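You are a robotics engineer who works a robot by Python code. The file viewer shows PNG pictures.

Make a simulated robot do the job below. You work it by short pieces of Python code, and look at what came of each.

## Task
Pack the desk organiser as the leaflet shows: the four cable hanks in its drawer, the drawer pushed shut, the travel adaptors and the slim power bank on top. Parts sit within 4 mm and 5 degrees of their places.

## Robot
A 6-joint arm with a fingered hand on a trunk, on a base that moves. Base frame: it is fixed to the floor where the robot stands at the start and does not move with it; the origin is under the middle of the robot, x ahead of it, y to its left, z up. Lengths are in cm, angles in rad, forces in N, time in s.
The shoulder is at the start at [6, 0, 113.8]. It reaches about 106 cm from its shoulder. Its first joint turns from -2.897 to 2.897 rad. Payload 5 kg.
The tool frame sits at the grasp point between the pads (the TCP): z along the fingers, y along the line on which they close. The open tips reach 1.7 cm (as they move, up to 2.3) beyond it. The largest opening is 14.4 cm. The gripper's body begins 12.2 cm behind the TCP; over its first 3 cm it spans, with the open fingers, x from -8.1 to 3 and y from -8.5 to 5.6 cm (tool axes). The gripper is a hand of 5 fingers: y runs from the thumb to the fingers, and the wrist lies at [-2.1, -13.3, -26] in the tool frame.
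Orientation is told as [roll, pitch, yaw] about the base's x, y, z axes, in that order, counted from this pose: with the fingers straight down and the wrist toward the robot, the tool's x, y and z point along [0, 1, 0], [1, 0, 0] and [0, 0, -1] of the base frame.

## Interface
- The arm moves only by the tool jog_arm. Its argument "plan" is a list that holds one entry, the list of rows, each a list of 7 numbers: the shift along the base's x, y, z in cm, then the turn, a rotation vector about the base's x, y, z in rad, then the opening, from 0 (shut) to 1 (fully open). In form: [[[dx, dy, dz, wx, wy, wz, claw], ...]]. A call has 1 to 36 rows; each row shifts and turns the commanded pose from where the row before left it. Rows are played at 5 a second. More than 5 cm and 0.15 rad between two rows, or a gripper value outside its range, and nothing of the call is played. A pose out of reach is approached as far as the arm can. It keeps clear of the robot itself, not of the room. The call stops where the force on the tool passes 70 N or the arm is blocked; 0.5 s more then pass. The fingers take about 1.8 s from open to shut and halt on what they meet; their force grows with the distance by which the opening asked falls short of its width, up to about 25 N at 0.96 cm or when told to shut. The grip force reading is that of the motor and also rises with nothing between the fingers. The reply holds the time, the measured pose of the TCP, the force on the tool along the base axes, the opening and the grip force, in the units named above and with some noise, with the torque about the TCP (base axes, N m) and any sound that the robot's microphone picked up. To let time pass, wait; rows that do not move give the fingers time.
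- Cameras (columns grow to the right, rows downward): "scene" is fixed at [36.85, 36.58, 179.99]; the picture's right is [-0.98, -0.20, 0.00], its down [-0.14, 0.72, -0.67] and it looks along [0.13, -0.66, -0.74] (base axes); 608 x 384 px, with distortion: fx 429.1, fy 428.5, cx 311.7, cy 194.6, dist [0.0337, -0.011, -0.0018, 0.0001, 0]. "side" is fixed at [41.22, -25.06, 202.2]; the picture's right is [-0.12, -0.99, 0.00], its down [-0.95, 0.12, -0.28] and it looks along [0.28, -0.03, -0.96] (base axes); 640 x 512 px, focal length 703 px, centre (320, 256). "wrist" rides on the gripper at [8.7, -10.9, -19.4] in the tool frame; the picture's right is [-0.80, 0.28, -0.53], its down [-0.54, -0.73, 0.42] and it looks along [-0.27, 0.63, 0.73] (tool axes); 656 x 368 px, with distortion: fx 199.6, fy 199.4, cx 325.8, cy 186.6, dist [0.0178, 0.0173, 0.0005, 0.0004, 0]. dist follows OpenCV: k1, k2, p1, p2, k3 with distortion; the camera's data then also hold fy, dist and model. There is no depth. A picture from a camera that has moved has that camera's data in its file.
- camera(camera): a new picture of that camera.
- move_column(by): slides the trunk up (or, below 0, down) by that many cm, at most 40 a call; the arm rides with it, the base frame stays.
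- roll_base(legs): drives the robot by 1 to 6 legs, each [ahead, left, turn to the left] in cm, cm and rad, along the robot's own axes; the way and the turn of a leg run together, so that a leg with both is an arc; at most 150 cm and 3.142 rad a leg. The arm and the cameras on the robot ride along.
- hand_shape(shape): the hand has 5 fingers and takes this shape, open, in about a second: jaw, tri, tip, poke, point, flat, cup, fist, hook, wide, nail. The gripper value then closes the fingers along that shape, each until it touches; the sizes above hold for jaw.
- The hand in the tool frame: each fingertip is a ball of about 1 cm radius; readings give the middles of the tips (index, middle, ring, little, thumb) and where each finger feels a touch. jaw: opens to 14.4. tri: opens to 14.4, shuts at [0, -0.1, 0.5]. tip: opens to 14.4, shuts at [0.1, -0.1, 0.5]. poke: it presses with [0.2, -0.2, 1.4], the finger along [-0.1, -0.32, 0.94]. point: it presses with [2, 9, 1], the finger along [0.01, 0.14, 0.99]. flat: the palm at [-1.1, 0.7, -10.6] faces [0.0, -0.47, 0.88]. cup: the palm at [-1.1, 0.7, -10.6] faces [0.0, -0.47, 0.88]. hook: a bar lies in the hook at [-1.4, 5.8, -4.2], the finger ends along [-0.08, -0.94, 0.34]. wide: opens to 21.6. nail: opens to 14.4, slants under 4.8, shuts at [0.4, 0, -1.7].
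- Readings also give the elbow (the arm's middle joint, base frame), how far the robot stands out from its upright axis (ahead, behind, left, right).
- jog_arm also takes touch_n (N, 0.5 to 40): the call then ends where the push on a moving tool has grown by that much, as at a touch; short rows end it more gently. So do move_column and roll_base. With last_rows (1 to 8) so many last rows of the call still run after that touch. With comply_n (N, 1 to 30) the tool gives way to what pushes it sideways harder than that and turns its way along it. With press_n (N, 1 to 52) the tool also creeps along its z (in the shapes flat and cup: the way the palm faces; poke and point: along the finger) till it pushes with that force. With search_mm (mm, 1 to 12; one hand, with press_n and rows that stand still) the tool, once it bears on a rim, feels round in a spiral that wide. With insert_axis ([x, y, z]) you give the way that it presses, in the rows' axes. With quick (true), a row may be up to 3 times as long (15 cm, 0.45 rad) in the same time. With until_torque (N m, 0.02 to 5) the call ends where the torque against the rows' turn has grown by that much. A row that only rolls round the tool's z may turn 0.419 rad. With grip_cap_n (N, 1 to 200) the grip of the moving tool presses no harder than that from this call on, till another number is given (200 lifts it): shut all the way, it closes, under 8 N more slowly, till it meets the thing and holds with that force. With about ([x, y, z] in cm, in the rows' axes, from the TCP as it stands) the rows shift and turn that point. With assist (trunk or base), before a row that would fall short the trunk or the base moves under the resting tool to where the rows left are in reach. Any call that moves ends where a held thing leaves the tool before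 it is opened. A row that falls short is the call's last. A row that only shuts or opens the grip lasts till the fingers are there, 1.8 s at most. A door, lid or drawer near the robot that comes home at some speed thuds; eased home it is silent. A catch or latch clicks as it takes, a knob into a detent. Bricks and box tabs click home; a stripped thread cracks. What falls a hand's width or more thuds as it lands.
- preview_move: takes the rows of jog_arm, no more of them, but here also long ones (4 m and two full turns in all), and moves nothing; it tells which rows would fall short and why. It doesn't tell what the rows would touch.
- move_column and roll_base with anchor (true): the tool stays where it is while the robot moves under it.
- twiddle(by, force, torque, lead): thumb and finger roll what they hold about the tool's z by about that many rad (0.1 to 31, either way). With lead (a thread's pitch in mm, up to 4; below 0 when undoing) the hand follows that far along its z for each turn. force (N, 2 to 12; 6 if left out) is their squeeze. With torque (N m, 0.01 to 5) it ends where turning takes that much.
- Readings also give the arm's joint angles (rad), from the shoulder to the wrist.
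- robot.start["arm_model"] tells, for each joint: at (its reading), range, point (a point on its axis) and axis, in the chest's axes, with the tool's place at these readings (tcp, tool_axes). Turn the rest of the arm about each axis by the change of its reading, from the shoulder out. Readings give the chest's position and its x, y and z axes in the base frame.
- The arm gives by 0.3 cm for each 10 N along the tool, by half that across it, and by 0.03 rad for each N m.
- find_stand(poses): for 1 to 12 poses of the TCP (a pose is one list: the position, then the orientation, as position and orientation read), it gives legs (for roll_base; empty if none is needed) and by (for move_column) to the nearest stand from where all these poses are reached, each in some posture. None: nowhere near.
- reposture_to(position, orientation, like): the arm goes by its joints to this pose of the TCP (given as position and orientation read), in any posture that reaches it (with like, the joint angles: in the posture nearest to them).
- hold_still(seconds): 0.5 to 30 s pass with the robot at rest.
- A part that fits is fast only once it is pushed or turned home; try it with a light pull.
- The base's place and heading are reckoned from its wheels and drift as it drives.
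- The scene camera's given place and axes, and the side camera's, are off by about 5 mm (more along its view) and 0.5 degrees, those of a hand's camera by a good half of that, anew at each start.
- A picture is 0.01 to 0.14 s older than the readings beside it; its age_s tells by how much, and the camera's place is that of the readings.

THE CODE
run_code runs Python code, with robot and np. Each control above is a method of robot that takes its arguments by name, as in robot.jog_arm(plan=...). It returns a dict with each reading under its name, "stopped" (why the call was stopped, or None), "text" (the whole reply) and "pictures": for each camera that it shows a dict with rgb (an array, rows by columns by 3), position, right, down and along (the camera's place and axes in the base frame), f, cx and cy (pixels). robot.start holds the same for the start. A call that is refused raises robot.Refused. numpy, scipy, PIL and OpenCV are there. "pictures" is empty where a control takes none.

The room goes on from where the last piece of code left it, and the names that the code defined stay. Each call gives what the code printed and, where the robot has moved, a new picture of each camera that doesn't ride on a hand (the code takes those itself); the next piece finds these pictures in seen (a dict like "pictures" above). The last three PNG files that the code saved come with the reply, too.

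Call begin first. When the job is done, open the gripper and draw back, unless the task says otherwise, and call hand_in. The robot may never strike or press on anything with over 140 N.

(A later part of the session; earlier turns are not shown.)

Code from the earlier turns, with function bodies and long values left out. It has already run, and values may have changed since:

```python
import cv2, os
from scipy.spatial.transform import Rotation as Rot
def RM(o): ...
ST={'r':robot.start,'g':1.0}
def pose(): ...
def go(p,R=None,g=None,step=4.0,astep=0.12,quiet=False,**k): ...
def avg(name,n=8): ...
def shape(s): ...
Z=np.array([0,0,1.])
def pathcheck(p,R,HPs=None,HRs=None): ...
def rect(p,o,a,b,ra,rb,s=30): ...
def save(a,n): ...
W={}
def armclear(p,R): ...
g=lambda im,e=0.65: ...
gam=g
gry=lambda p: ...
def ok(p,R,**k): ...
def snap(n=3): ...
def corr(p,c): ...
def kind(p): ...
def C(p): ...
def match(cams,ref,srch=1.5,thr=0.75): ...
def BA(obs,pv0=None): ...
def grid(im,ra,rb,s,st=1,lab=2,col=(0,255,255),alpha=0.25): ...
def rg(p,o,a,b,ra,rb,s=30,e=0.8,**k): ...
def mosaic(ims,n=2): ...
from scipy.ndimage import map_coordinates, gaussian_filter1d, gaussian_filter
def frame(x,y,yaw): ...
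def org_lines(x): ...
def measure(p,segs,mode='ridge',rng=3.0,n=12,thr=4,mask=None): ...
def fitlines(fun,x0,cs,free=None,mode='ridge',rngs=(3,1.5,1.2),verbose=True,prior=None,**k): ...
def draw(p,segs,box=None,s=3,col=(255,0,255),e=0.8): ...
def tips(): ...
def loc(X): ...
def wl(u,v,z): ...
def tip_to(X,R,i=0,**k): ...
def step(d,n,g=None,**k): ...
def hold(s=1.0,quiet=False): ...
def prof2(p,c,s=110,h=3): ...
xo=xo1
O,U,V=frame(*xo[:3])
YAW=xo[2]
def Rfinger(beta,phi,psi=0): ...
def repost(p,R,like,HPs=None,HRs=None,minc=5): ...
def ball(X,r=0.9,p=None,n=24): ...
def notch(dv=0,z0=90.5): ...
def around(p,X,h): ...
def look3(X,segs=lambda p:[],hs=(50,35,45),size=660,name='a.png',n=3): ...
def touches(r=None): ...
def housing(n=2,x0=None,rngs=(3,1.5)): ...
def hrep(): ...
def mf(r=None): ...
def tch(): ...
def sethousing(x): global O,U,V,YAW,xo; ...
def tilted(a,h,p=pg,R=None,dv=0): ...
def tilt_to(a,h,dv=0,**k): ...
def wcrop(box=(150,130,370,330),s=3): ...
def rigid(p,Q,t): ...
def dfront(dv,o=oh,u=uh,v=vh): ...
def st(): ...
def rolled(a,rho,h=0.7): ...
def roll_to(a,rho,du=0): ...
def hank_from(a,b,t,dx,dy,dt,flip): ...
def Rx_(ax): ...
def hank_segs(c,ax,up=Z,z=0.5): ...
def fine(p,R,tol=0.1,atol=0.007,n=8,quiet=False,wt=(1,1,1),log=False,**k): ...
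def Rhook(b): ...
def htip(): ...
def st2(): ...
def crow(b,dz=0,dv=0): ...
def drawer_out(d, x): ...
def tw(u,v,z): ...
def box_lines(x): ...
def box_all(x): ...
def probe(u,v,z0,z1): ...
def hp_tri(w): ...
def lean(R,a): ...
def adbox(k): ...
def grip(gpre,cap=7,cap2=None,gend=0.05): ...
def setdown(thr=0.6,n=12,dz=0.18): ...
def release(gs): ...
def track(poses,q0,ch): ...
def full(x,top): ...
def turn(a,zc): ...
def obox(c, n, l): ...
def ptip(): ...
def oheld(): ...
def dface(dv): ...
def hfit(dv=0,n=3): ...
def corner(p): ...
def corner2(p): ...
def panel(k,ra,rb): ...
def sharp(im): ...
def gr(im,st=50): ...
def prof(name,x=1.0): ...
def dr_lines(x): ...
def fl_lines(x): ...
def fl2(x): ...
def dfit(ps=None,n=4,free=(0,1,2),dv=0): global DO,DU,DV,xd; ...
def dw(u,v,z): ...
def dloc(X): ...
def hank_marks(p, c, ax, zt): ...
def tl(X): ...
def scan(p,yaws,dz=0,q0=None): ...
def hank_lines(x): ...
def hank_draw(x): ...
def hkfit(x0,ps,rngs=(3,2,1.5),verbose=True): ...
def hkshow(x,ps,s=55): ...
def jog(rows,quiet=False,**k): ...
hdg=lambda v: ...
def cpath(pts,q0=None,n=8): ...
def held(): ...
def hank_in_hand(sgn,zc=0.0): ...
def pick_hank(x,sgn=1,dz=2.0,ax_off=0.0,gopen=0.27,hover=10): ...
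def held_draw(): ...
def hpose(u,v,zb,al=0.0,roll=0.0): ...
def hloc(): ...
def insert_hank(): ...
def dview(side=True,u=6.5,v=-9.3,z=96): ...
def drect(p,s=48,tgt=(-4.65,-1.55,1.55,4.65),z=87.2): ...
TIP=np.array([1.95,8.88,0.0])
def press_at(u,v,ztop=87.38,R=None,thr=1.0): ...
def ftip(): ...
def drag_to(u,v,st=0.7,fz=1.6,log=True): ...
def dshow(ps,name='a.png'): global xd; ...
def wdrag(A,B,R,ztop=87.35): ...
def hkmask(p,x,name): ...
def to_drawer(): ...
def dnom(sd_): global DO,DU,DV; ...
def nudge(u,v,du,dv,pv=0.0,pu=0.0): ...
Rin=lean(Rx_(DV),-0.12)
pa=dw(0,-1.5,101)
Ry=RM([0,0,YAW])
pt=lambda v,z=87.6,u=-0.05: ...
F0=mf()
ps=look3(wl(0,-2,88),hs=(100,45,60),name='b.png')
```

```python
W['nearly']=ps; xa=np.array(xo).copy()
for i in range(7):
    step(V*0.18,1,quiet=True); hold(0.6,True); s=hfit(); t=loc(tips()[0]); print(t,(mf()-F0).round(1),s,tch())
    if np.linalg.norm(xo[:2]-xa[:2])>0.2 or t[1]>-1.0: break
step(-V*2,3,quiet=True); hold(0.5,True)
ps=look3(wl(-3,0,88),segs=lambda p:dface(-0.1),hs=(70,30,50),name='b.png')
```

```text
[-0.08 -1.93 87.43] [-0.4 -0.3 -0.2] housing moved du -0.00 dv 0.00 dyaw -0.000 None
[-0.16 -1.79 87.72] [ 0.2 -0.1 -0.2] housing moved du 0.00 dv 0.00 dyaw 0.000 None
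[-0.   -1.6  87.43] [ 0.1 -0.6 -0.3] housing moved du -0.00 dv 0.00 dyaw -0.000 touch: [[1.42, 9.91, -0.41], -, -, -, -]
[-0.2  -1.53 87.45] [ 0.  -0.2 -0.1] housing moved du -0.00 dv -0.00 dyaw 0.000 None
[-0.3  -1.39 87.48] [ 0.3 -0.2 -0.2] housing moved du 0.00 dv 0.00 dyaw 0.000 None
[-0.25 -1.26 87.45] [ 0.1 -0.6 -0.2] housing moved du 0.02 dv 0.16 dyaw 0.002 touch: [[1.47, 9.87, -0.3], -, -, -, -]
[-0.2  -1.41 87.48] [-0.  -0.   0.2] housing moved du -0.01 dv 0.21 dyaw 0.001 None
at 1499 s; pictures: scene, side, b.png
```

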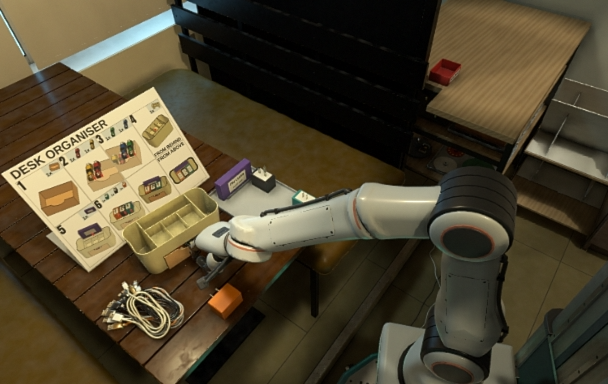

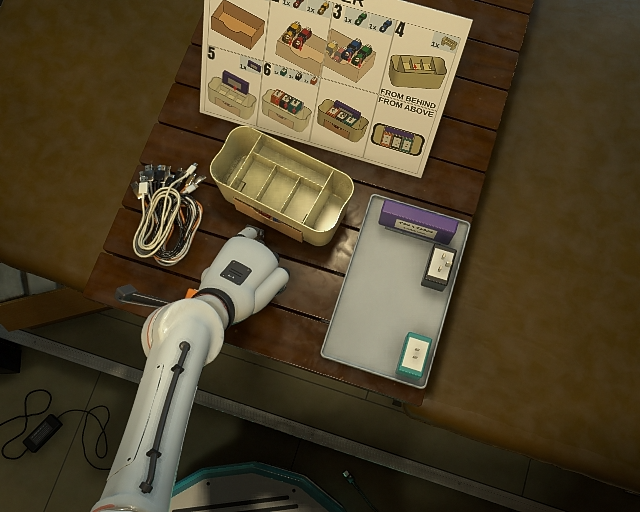

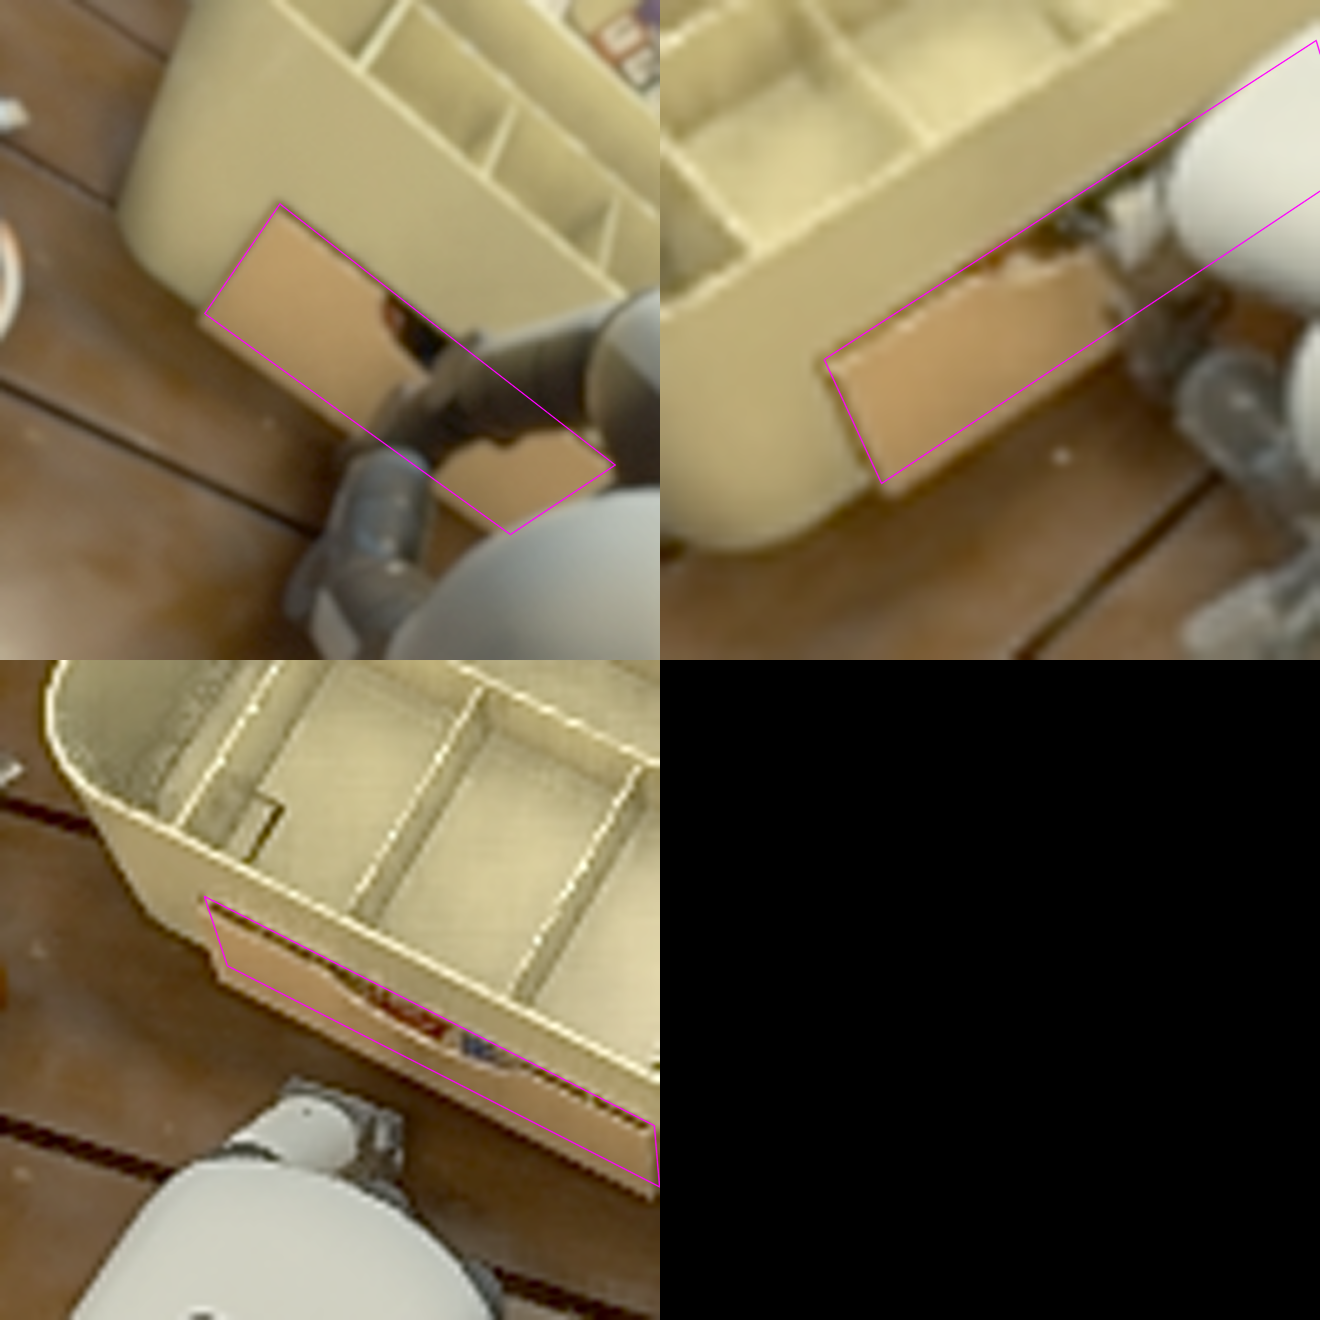

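```python
print(xo[:3],np.linalg.norm(xo[:2]-[79.75,-18.86]))
step(-V*2+Z*14,5,quiet=True); shape('jaw')
rho=0.345; Rj=Rot.from_rotvec(U*rho).as_matrix()@RM([0,0,YAW]); print(Rj[:,2]@V,Rj[2,1])
pj=wl(0.0,5.3,91.17); cpath([(pj+Z*12,Rj),(pj,Rj)])
print(loc(pj+np.array(ST['r']['fingertips'])@Rj.T))
go(pose()[0]+Z*4,quiet=True)
assert ok(pj+Z*12,Rj); go(pj+Z*12,Rj,quiet=True); assert ok(pj,Rj); go(pj+Z*7.5,Rj,step=2,quiet=True); fine(pj+Z*7,Rj,tol=0.15,n=2)
go(pj,Rj,step=1,quiet=True); fine(pj,Rj,tol=0.1,n=3); hold(1,True); F0=mf(); print(F0,tch(),loc(tips()),hfit())
ps=look3(wl(0,3,90),segs=lambda p:dface(-0.1),hs=(130,50,70),name='b.png')
```

```text
[ 82.08 -20.81  -0.61] 3.0377219009878482
0.33819667724779123 0.33819667724779123
   [ 0.21  0.2   0.    1.75 -1.08  0.47  1.03] min|q5| 0.47 err 0.00 jump 0.09
   [ 0.21  0.34  0.    1.88 -1.75  0.38  1.79] min|q5| 0.38 err 0.00 jump 0.10
[[-0.81 13.21 93.55]
 [ 1.67 12.13 92.95]
 [ 3.93 12.62 93.56]
 [ 6.23 10.62 95.12]
 [-0.07 -1.96 88.21]]
fine: err [-0.01  0.03 -0.07] [-0.002, 0.002, -0.002] it 2
fine: err [-0.02 -0.03 -0.01] [0.0, -0.003, 0.002] it 3
[-0.18 -0.1   0.1 ] None [[-0.89 13.2  93.57]
 [ 1.65 13.15 93.4 ]
 [ 3.92 13.19 93.92]
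 [ 6.1  11.89 96.38]
 [-0.01 -2.37 88.08]] housing moved du 0.22 dv -0.31 dyaw 0.018
at 1520 s; pictures: scene, side, b.png
```

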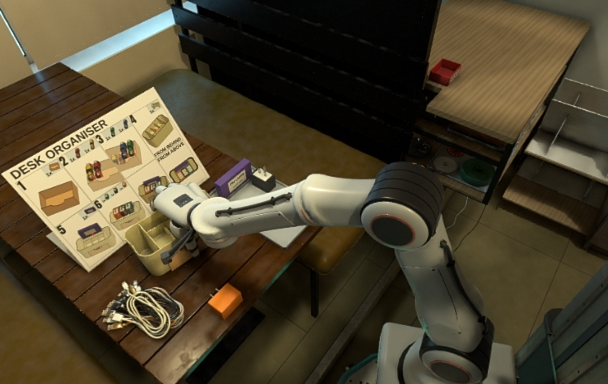

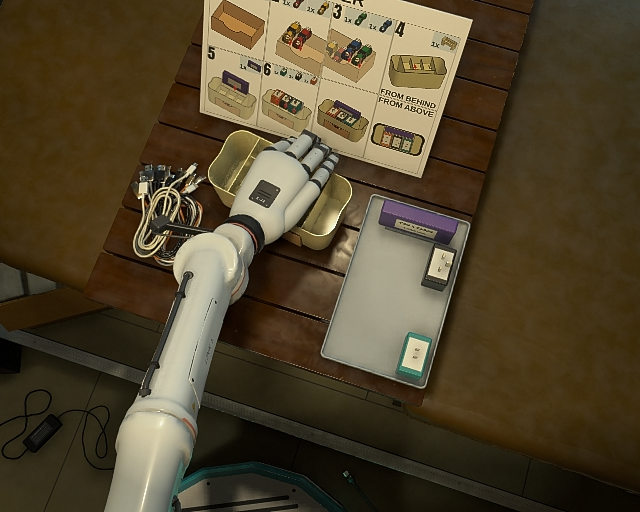

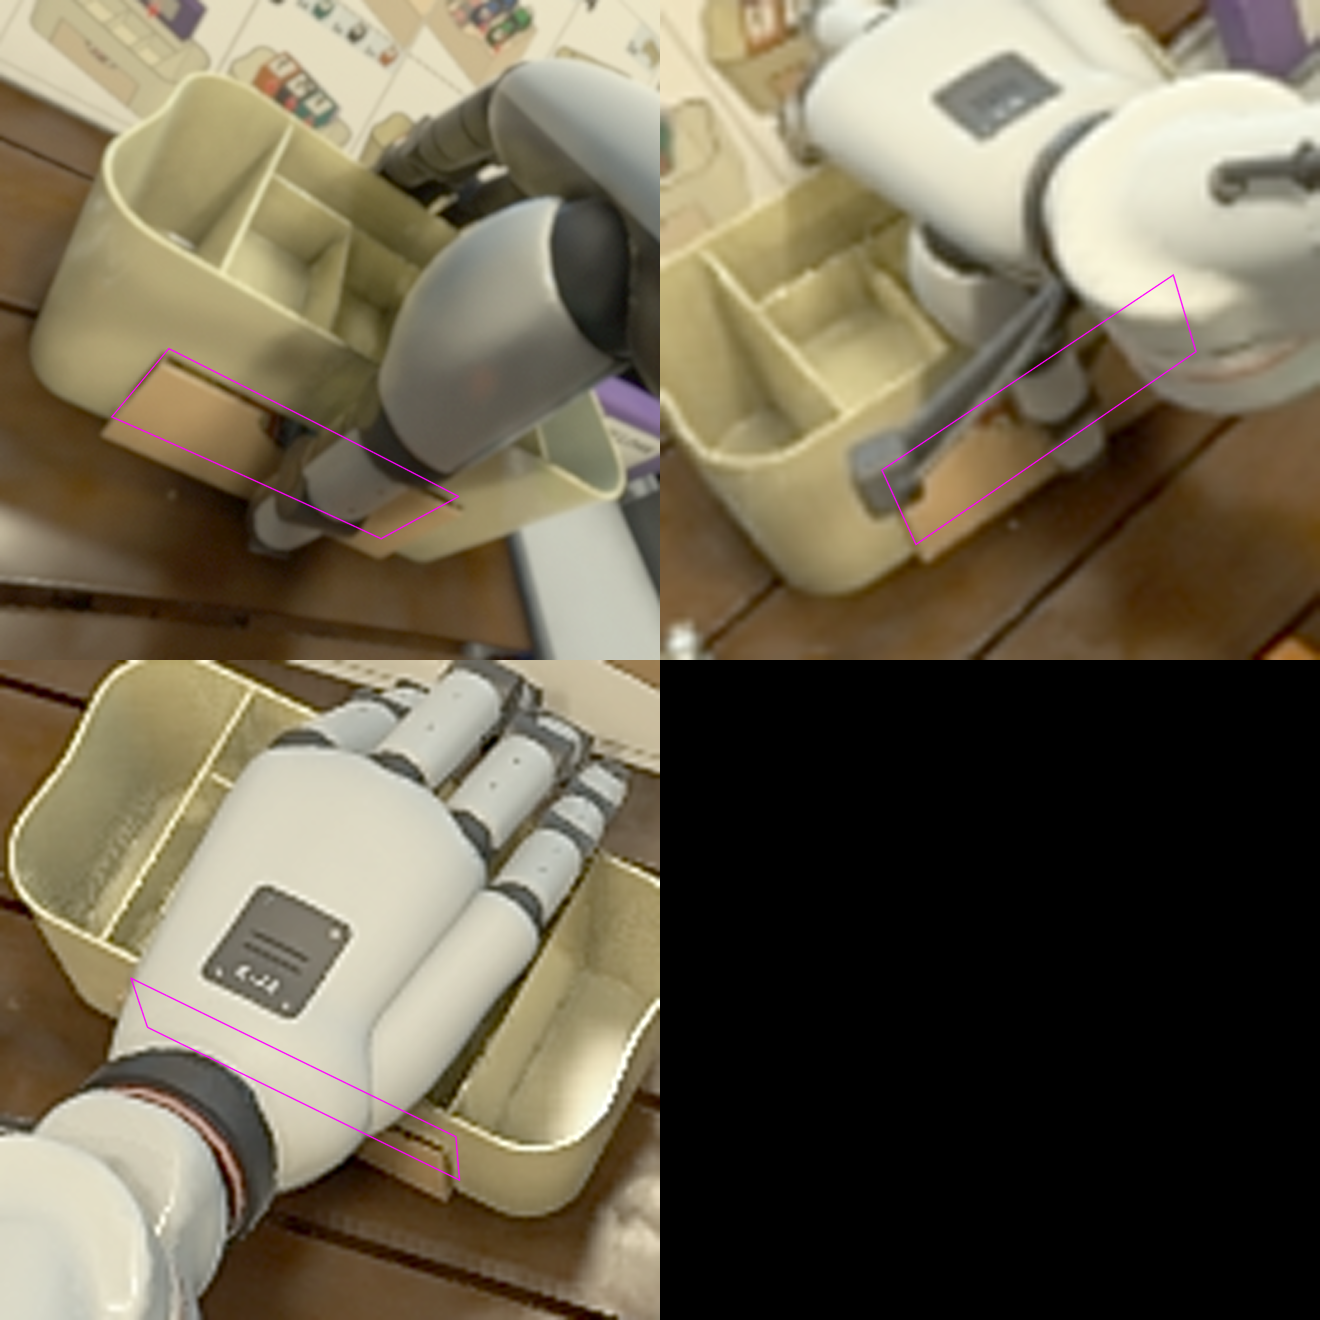

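```python
xold=np.array([82.08,-20.81,-0.61])
def org_vis(x):
    o,U_,V_=frame(*x[:3]); P_=lambda u,v,z:o+u*U_+v*V_+z*Z
    return [(P_(-8,0,94.73),P_(-1.5,0,94.73)),(P_(-8,10.94,94.73),P_(-3,10.94,94.73)),(P_(-6.8,.8,94.73),P_(-6.8,10.1,94.73)),(P_(-6,7.43,94),P_(-3,7.43,94)),(P_(-2.27,1.2,93.66),P_(-2.27,6.7,93.66))]
for dv in (0,-0.4,-0.8):
    x0=np.array(xo).copy(); x0[:2]+=dv*V[:2]
    print(dv,[np.round(fitlines(org_vis,x0,[p],free=[0,1,2],rngs=(4,2,1.5),verbose=False)[:3],3).tolist() for p in (ps[0],ps[2])])
x=fitlines(org_vis,x0,[ps[0]],free=[0,1,2],rngs=(4,2,1.5))
save(mosaic([cv2.resize(draw(p,org_lines(x),around(p,wl(0,4,92),h),660/(2*h),e=0.7),(660,660)) for p,h in [(ps[0],140),(ps[2],85)]]),'a.png')
print(ST['r']['text'])
```

```text
0 [[81.63, -20.77, -0.597], [81.325, -20.489, -0.597]]
-0.4 [[81.631, -20.769, -0.597], [81.322, -20.483, -0.597]]
-0.8 [[81.459, -20.653, -0.597], [81.322, -20.482, -0.598]]
fit [81.459, -20.653, -0.597, 94.731, 6.8, 10.942, 7.435, 94.004, 2.266, 93.657] [(19, 0.04)]
clock: 1516.8
position: [86.4, -23.86, 91.13]
orientation: [0.002, -0.347, -0.606]
ft_force: [0.0, 0.5, 0.1]
mean force: [-0.2, 0.03, -0.25]
wrist_torque: [0.02, 0.01, 0.05]
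width: 13.67
grip_force: 0.1
shape: jaw
fingertips: [[0.92, 8.27, 0.4], [-1.62, 8.16, 0.53], [-3.89, 8.37, 0.05], [-6.07, 7.98, -2.71], [0.06, -8.24, 0.26]]
joint angles: [0.213, 0.335, 0.0, 1.883, -1.761, 0.379, 1.801]
elbow: [33.01, -6.24, 133.06]
trunk travel left (down, up): [-41.6, 17.4]
robot x, y, heading: [11.98, -2.66, 0.0]
stands out: [82.8, 31.9, 31.9, 31.9]
chest position: [12.27, -2.99, 100.7]
chest axes: [[1.0, 0.0022, -0.0012], [-0.0022, 1.0, 0.0], [0.0012, 0.0, 1.0]]
at 1520 s; pictures: a.png
```

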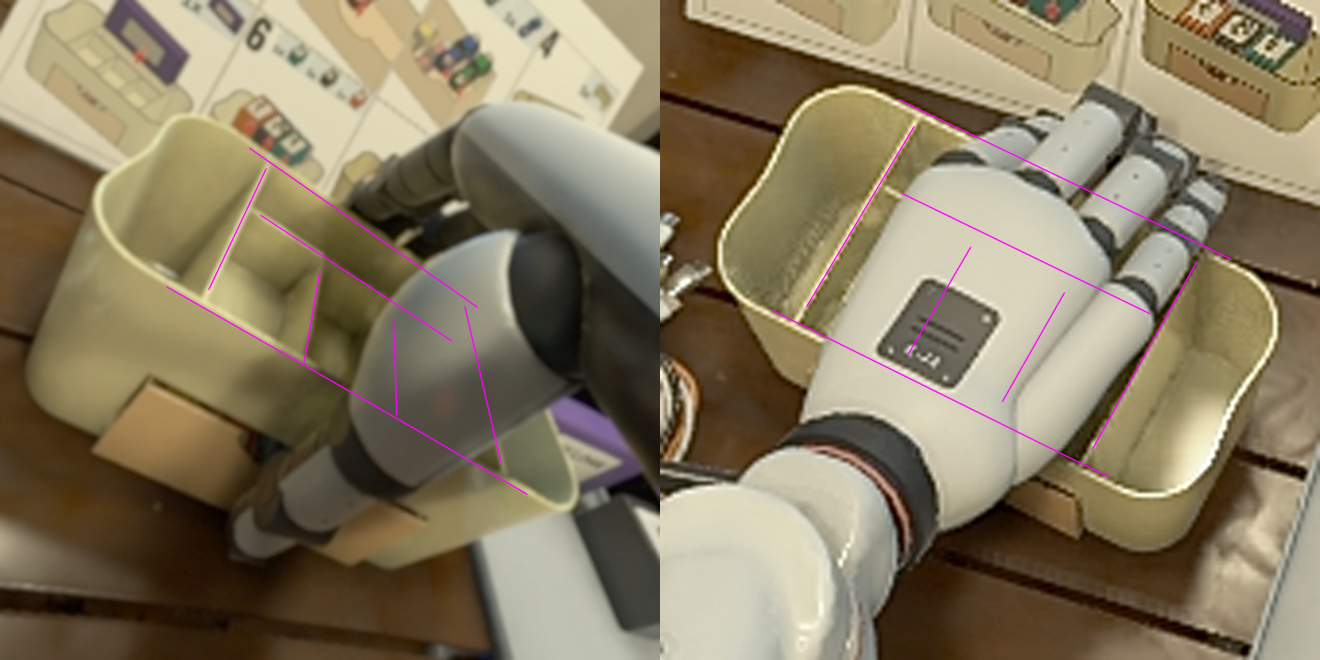

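```python
step(Z*1.5+V*0.2,3,quiet=True); step(Z*10.5,5,quiet=True); shape('tri')
Ry=RM([0,0,YAW]); go(wl(2,-13,104),Ry,quiet=True); hold(0.5,True)
x0=np.array(xo).copy(); x0[:3]=[81.32,-20.48,-0.597]; sethousing(x0); print(hfit(n=8),xo[:3])
def face_ims(ps,name='a.png'):
    ims=[]
    for p in ps:
        ims.append(rg(p,wl(0,0,90.4),U,V,(-9,9),(-3,2),70,e=0.8))
    save(np.vstack(ims),name)
sd=C(avg('side',10)); face_ims([sd,W['nearly'][2]])
Rj=Rot.from_rotvec(U*rho).as_matrix()@RM([0,0,YAW]); pj=wl(0.2,5.4,91.35); print(loc(pj+np.array(ST['r']['fingertips'])@Rj.T))
```

```text
housing moved du -0.02 dv 0.02 dyaw -0.002 [ 81.35 -20.47  -0.6 ]
[[-0.98 13.18 93.52]
 [ 1.58 13.22 93.66]
 [ 3.81  1.84 98.33]
 [ 5.39  1.32 99.18]
 [ 0.14 -2.27 88.32]]
at 1538 s; pictures: scene, side, a.png
```

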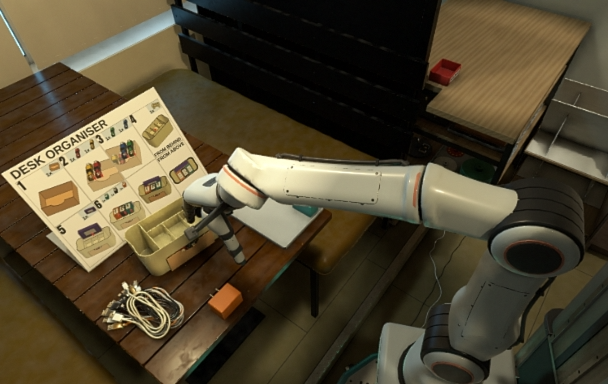

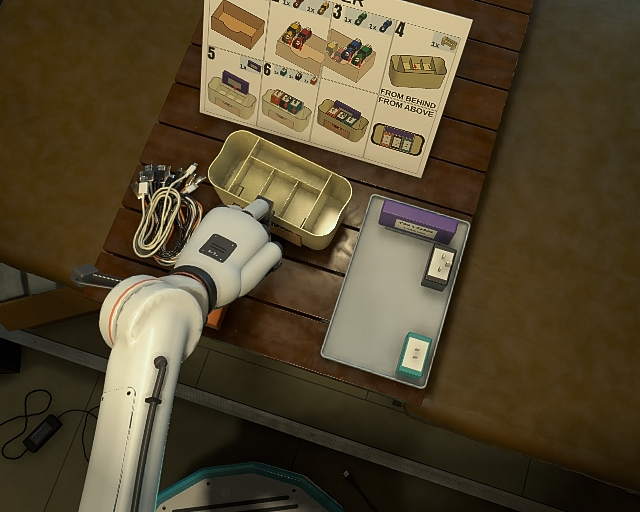

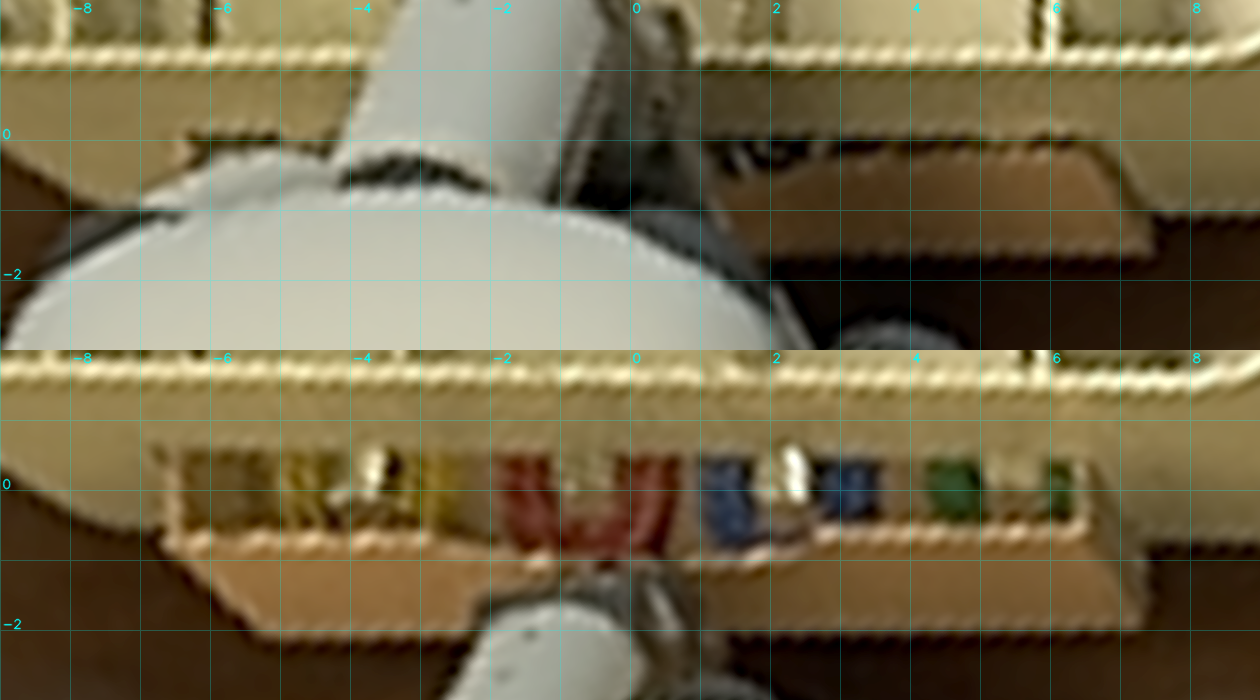

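```python
s0=robot.start['pictures']['side']; s0=C(s0)
xs=np.array(xo).copy(); xs[:3]=[79.75,-18.86,-0.644]; xs=fitlines(org_lines,xs,[s0],free=[0,1,2],rngs=(3,1.5))
def face_v(p,x):
    o,U_,V_=frame(*x[:3]); out=[]
    for u0,u1 in [(-6,-3),(3,6)]:
        im=rect(p,o+85.2*Z,U_,V_,(u0,u1),(-1.2,0.9),50).astype(float).mean((1,2)); g_=-gaussian_filter1d(im,5,order=1); i=g_[8:-8].argmax()+8
        out.append(round(0.9-i/50,2))
    return out
print('start',face_v(s0,xs),'now',face_v(sd,xo))
o,U_,V_=frame(*xs[:3])
save(np.vstack([rg(s0,o+85.2*Z,U_,V_,(-9,9),(-1.5,3.5),70,e=0.8),rg(sd,wl(0,0,85.2),U,V,(-9,9),(-1.5,3.5),70,e=0.8)]),'a.png')
```

```text
fit [79.731, -18.852, -0.644, 94.731, 6.8, 10.942, 7.435, 94.004, 2.266, 93.657] [(84, 0.1)]
start [np.float64(0.18), np.float64(0.2)] now [np.float64(0.34), np.float64(-0.28)]
at 1538 s; pictures: a.png
```

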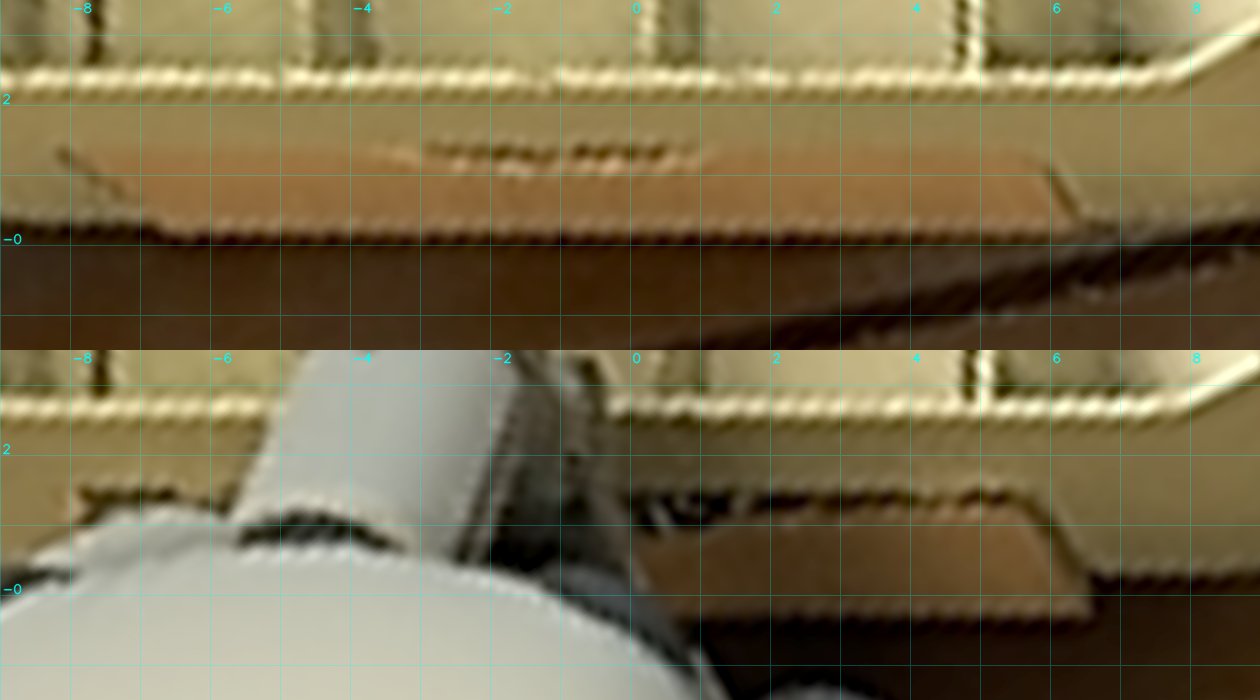

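```python
def proud(p):
    out=[]
    for u0,u1 in [(4.8,6.0),(6.9,8.0)]:
        im=rect(p,wl(0,0,85.2),U,V,(u0,u1),(-1.6,1.2),50).astype(float).mean((1,2)); g_=-gaussian_filter1d(im,5,order=1); i=g_[8:-8].argmax()+8
        out.append(round(1.2-i/50,2))
    return out,round(out[1]-out[0]-0.08,2)
print(proud(sd))
assert ok(pj+Z*12,Rj); go(pj+Z*12,Rj,quiet=True); assert ok(pj,Rj); go(pj+Z*7.5,Rj,step=2,quiet=True); fine(pj+Z*7,Rj,tol=0.15,n=2)
go(pj+Z*0.2,Rj,step=0.8,quiet=True); fine(pj,Rj,tol=0.1,n=3); hold(1,True); F0=mf(); print(F0,tch(),loc(tips())[[0,1,4]],proud(C(avg('side',4))))
for g_ in (0.96,0.93,0.905,0.88):
    jog([[0,0,0,0,0,0,g_]],grip_cap_n=5,quiet=True); hold(0.7,True); d=C(avg('side',4)); pr=proud(d)
    print(g_,ST['r']['width'],ST['r']['grip_force'],(mf()-F0).round(1),loc(tips())[[0,1,4],1],pr,tch())
    if pr[1]<0.35 or ST['r']['grip_force']>1.0: break
ps=look3(wl(0,1,88),segs=lambda p:dface(-0.1),hs=(110,50,60),name='b.png')
```

```text
([np.float64(-0.28), np.float64(0.3)], np.float64(0.5))
fine: err [ 0.01 -0.02 -0.13] [-0.0, -0.002, 0.004] it 2
fine: err [0.03 0.11 0.1 ] [-0.0, -0.002, 0.004] it 3
[-0.04  0.19 -0.24] None [[-1.14 13.17 93.76]
 [ 1.45 13.18 93.77]
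 [ 0.07 -2.3  88.4 ]] ([np.float64(-0.28), np.float64(0.32)], np.float64(0.52))
0.96 13.66 0.1 [-0.   1.4  1.3] [13.2  13.01 -1.99] ([np.float64(-0.36), np.float64(0.26)], np.float64(0.54)) touch: [[1.22, 6.39, -1.34], -, -, -, -]
0.93 13.2 0.1 [ 0.  -0.9  0.4] [12.79 12.8  -1.99] ([np.float64(-0.8), np.float64(-0.86)], np.float64(-0.14)) touch: [-, -, -, -, [0.23, -6.14, -2.32]]
at 1557 s; pictures: scene, side, b.png
```

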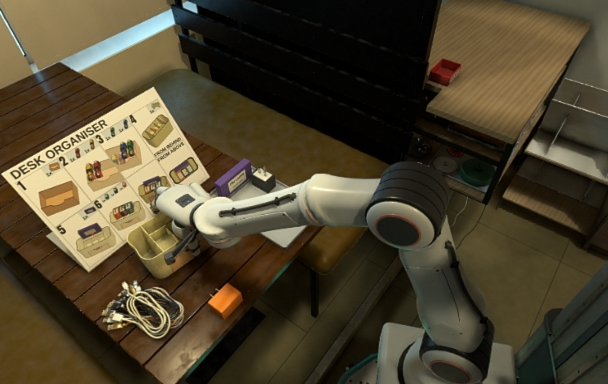

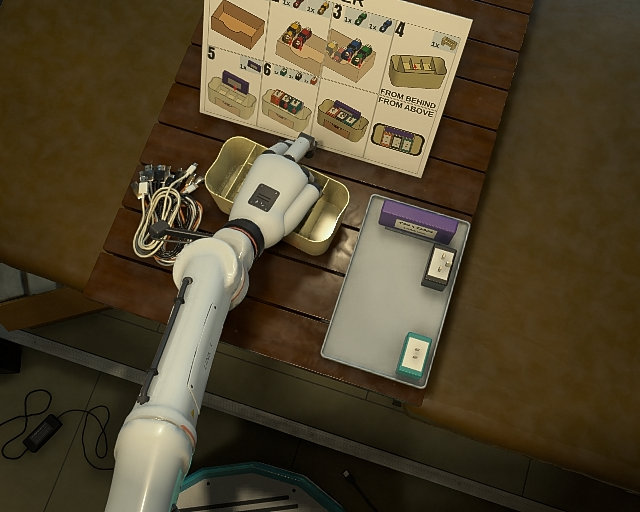

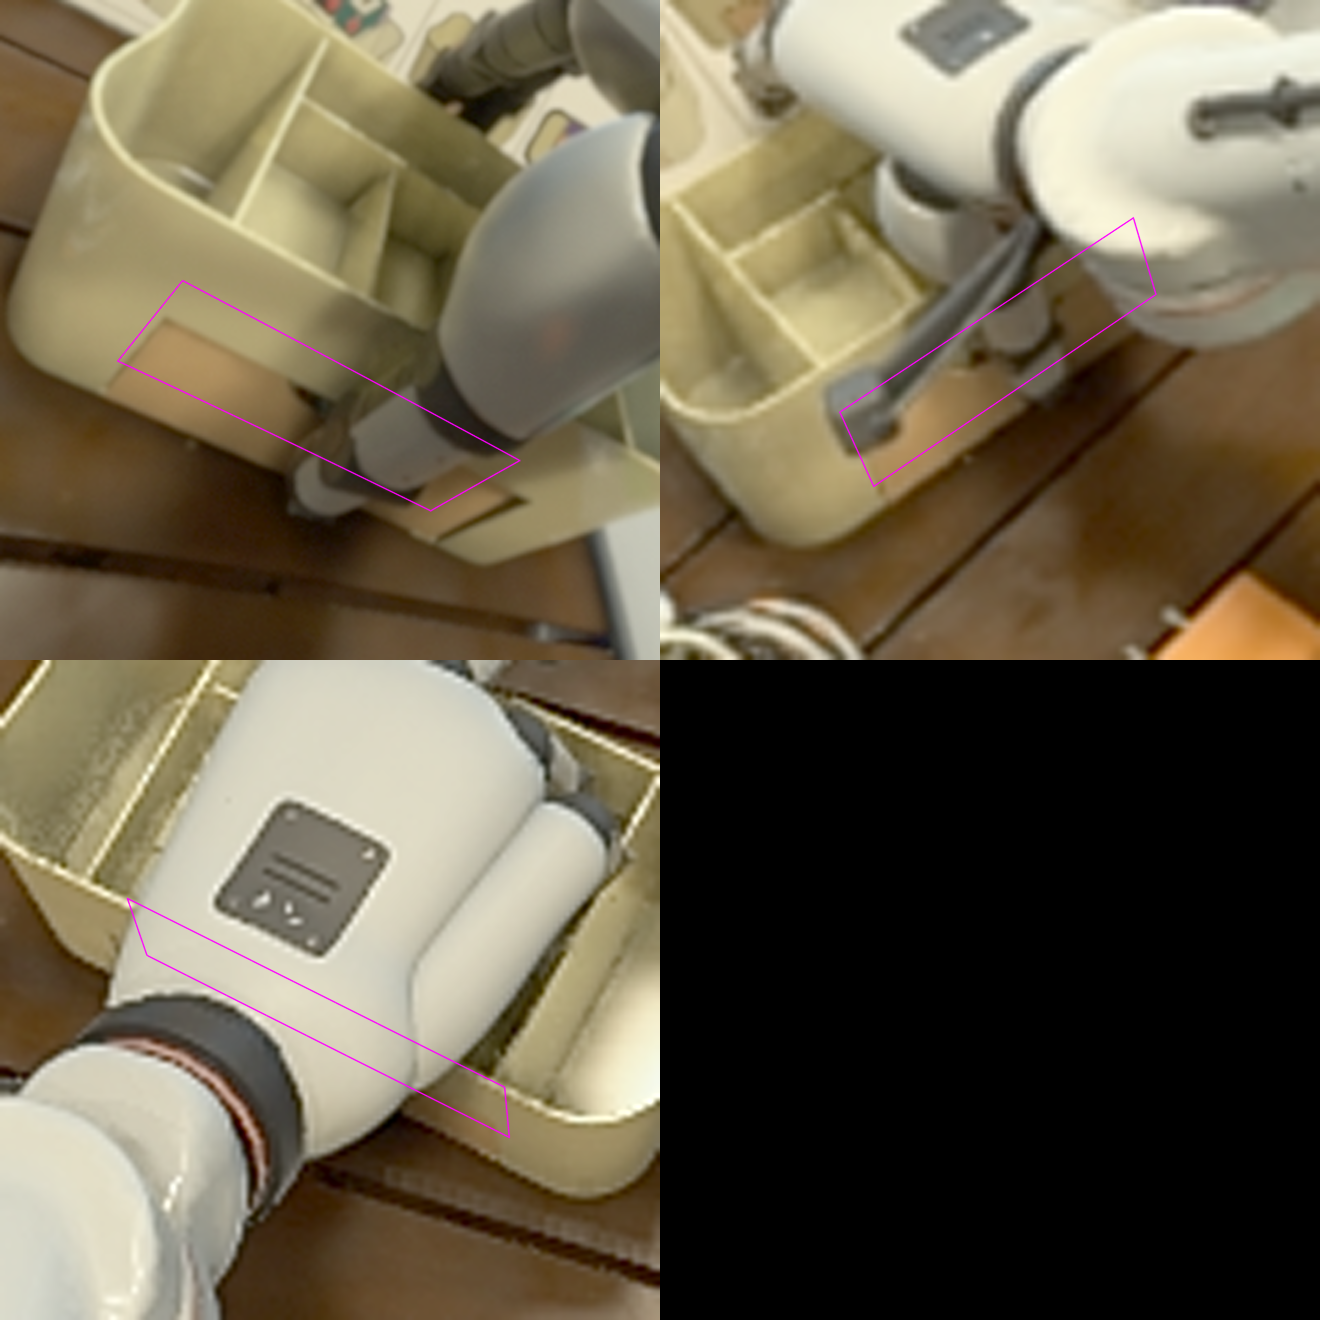

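```python
release([1.0]); step(Z*1.5-V*0.1,3,quiet=True); step(Z*11,5,quiet=True)
x0=np.array(xo).copy(); x0[:2]-=1.15*V[:2]; sethousing(x0)
go(wl(9,-14,104),RM([0,0,YAW]),quiet=True); shape('tip'); release([0.1]); hold(0.5,True); print(hfit(n=8),xo[:3])
Rv=Rot.from_rotvec(U*0.25).as_matrix()@RM([0,0,YAW]); pv=wl(9,-5,97)
cpath([(pv,Rv)]); assert ok(pv,Rv); go(pv,Rv,quiet=True); wv=C(snap(5)); print(loc(wv['position'])); W['shut1']=wv
sd=C(avg('side',10)); sc=C(avg('scene',10))
save(mosaic([cv2.resize(draw(p,[],around(p,wl(0,0,88),h),700/(2*h),e=0.7),(700,700)) for p,h in [(wv,75),(sc,35),(sd,50)]]),'a.png')
print([(k,loc(W[k]['position'])) for k in ('n0','n1')])
save(np.hstack([gam(W[k]['rgb'],0.8) for k in ('n0','n1')]),'b.png')
```

```text
released 13.44 None
released 1.4 None
housing moved du 0.14 dv -0.02 dyaw 0.010 [ 80.31 -19.93  -0.59]
   [ 0.34 -0.1   0.    2.2  -0.96  0.29  0.95] min|q5| 0.29 err 0.00 jump 0.19
[  0.83 -20.07 113.14]
[('n0', array([ -3.95, -18.46, 109.24])), ('n1', array([ -3.86, -18.07,  98.79]))]
at 1576 s; pictures: scene, side, a.png, b.png
```

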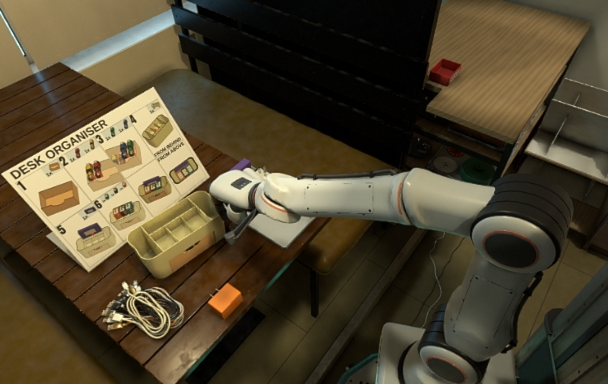

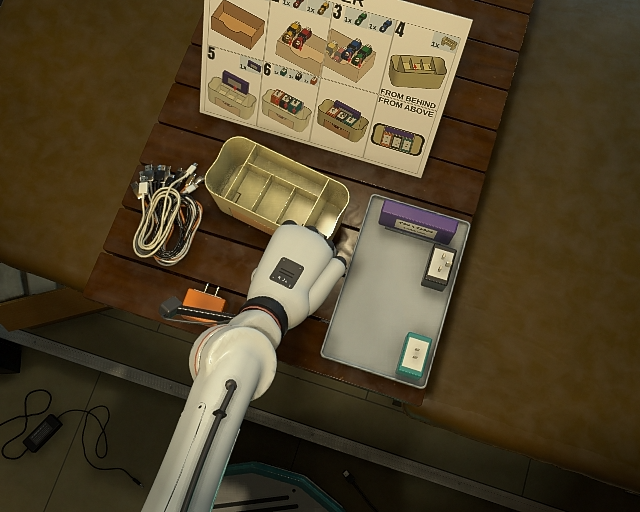

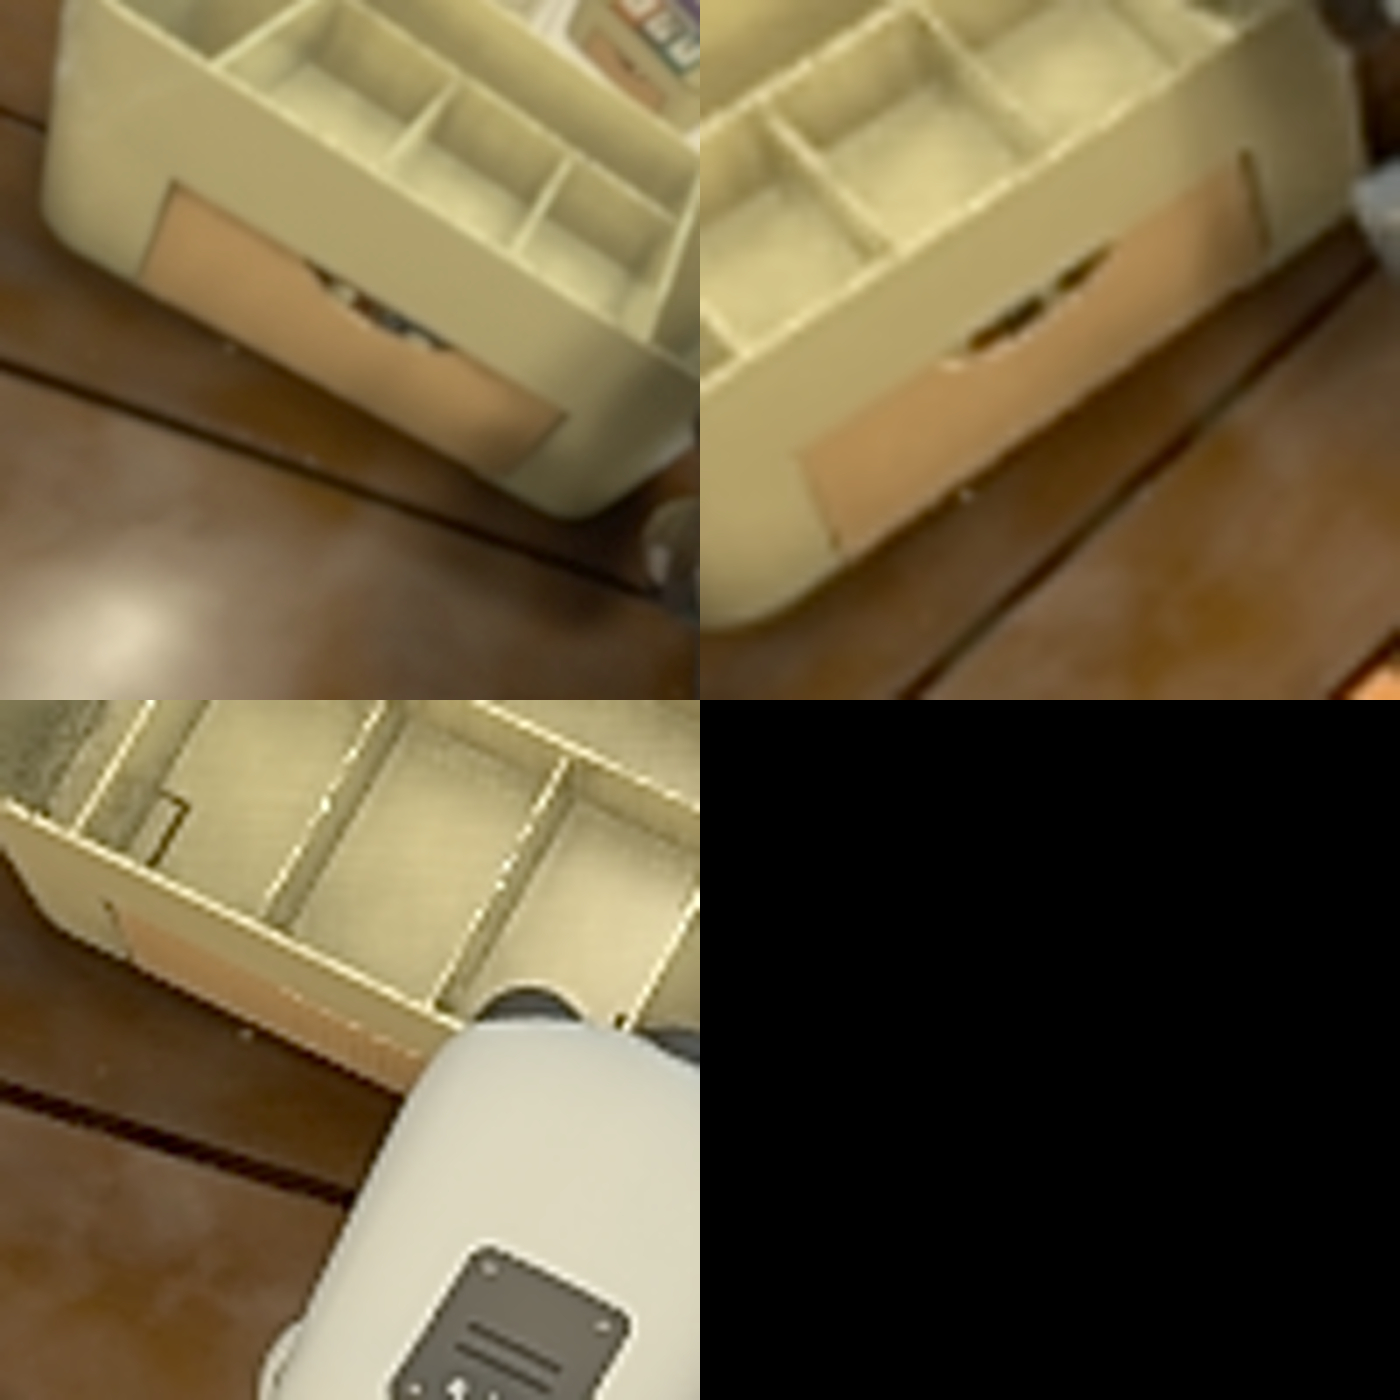

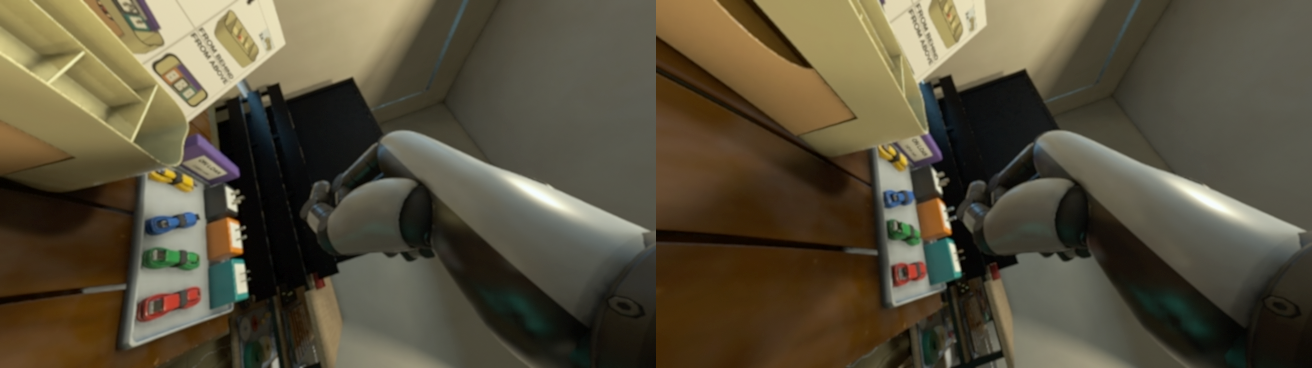

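```python
go(wl(14,-12,104),RM([0,0,YAW+0.1]),quiet=True); hold(0.5,True); print(hfit(n=10),xo[:3]); sd=C(avg('side',12)); sc=C(avg('scene',12))
c0=C(robot.start['pictures']['scene']); o,U_,V_=frame(*xs[:3])
a=np.vstack([rg(s0,o+88.85*Z,U_,V_,(-8,8),(-1.5,2),80,e=0.8),rg(sd,wl(0,0,88.85),U,V,(-8,8),(-1.5,2),80,e=0.8)])
b=np.hstack([rg(c0,o+0.1*V_,U_,Z,(-8,8),(84.5,95.5),40,e=0.7),rg(sc,wl(0,0.1,0),U,Z,(-8,8),(84.5,95.5),40,e=0.7)])
save(np.vstack([a,b]),'a.png')
def inside(rec):
    L=[]
    for u in (-4.68,-1.58,1.53,4.6):
        c=wl(u,0.1+rec+5.0-0.05,0); L+=hank_draw([c[0],c[1],YAW,85.52])
    return L
save(draw(wv,inside(0.25)+notch(0.3,90.38),around(wv,wl(0,0,89),30),16,e=0.5),'b.png')
```

```text
housing moved du -0.00 dv -0.00 dyaw -0.001 [ 80.31 -19.92  -0.59]
at 1578 s; pictures: scene, side, a.png, b.png
```

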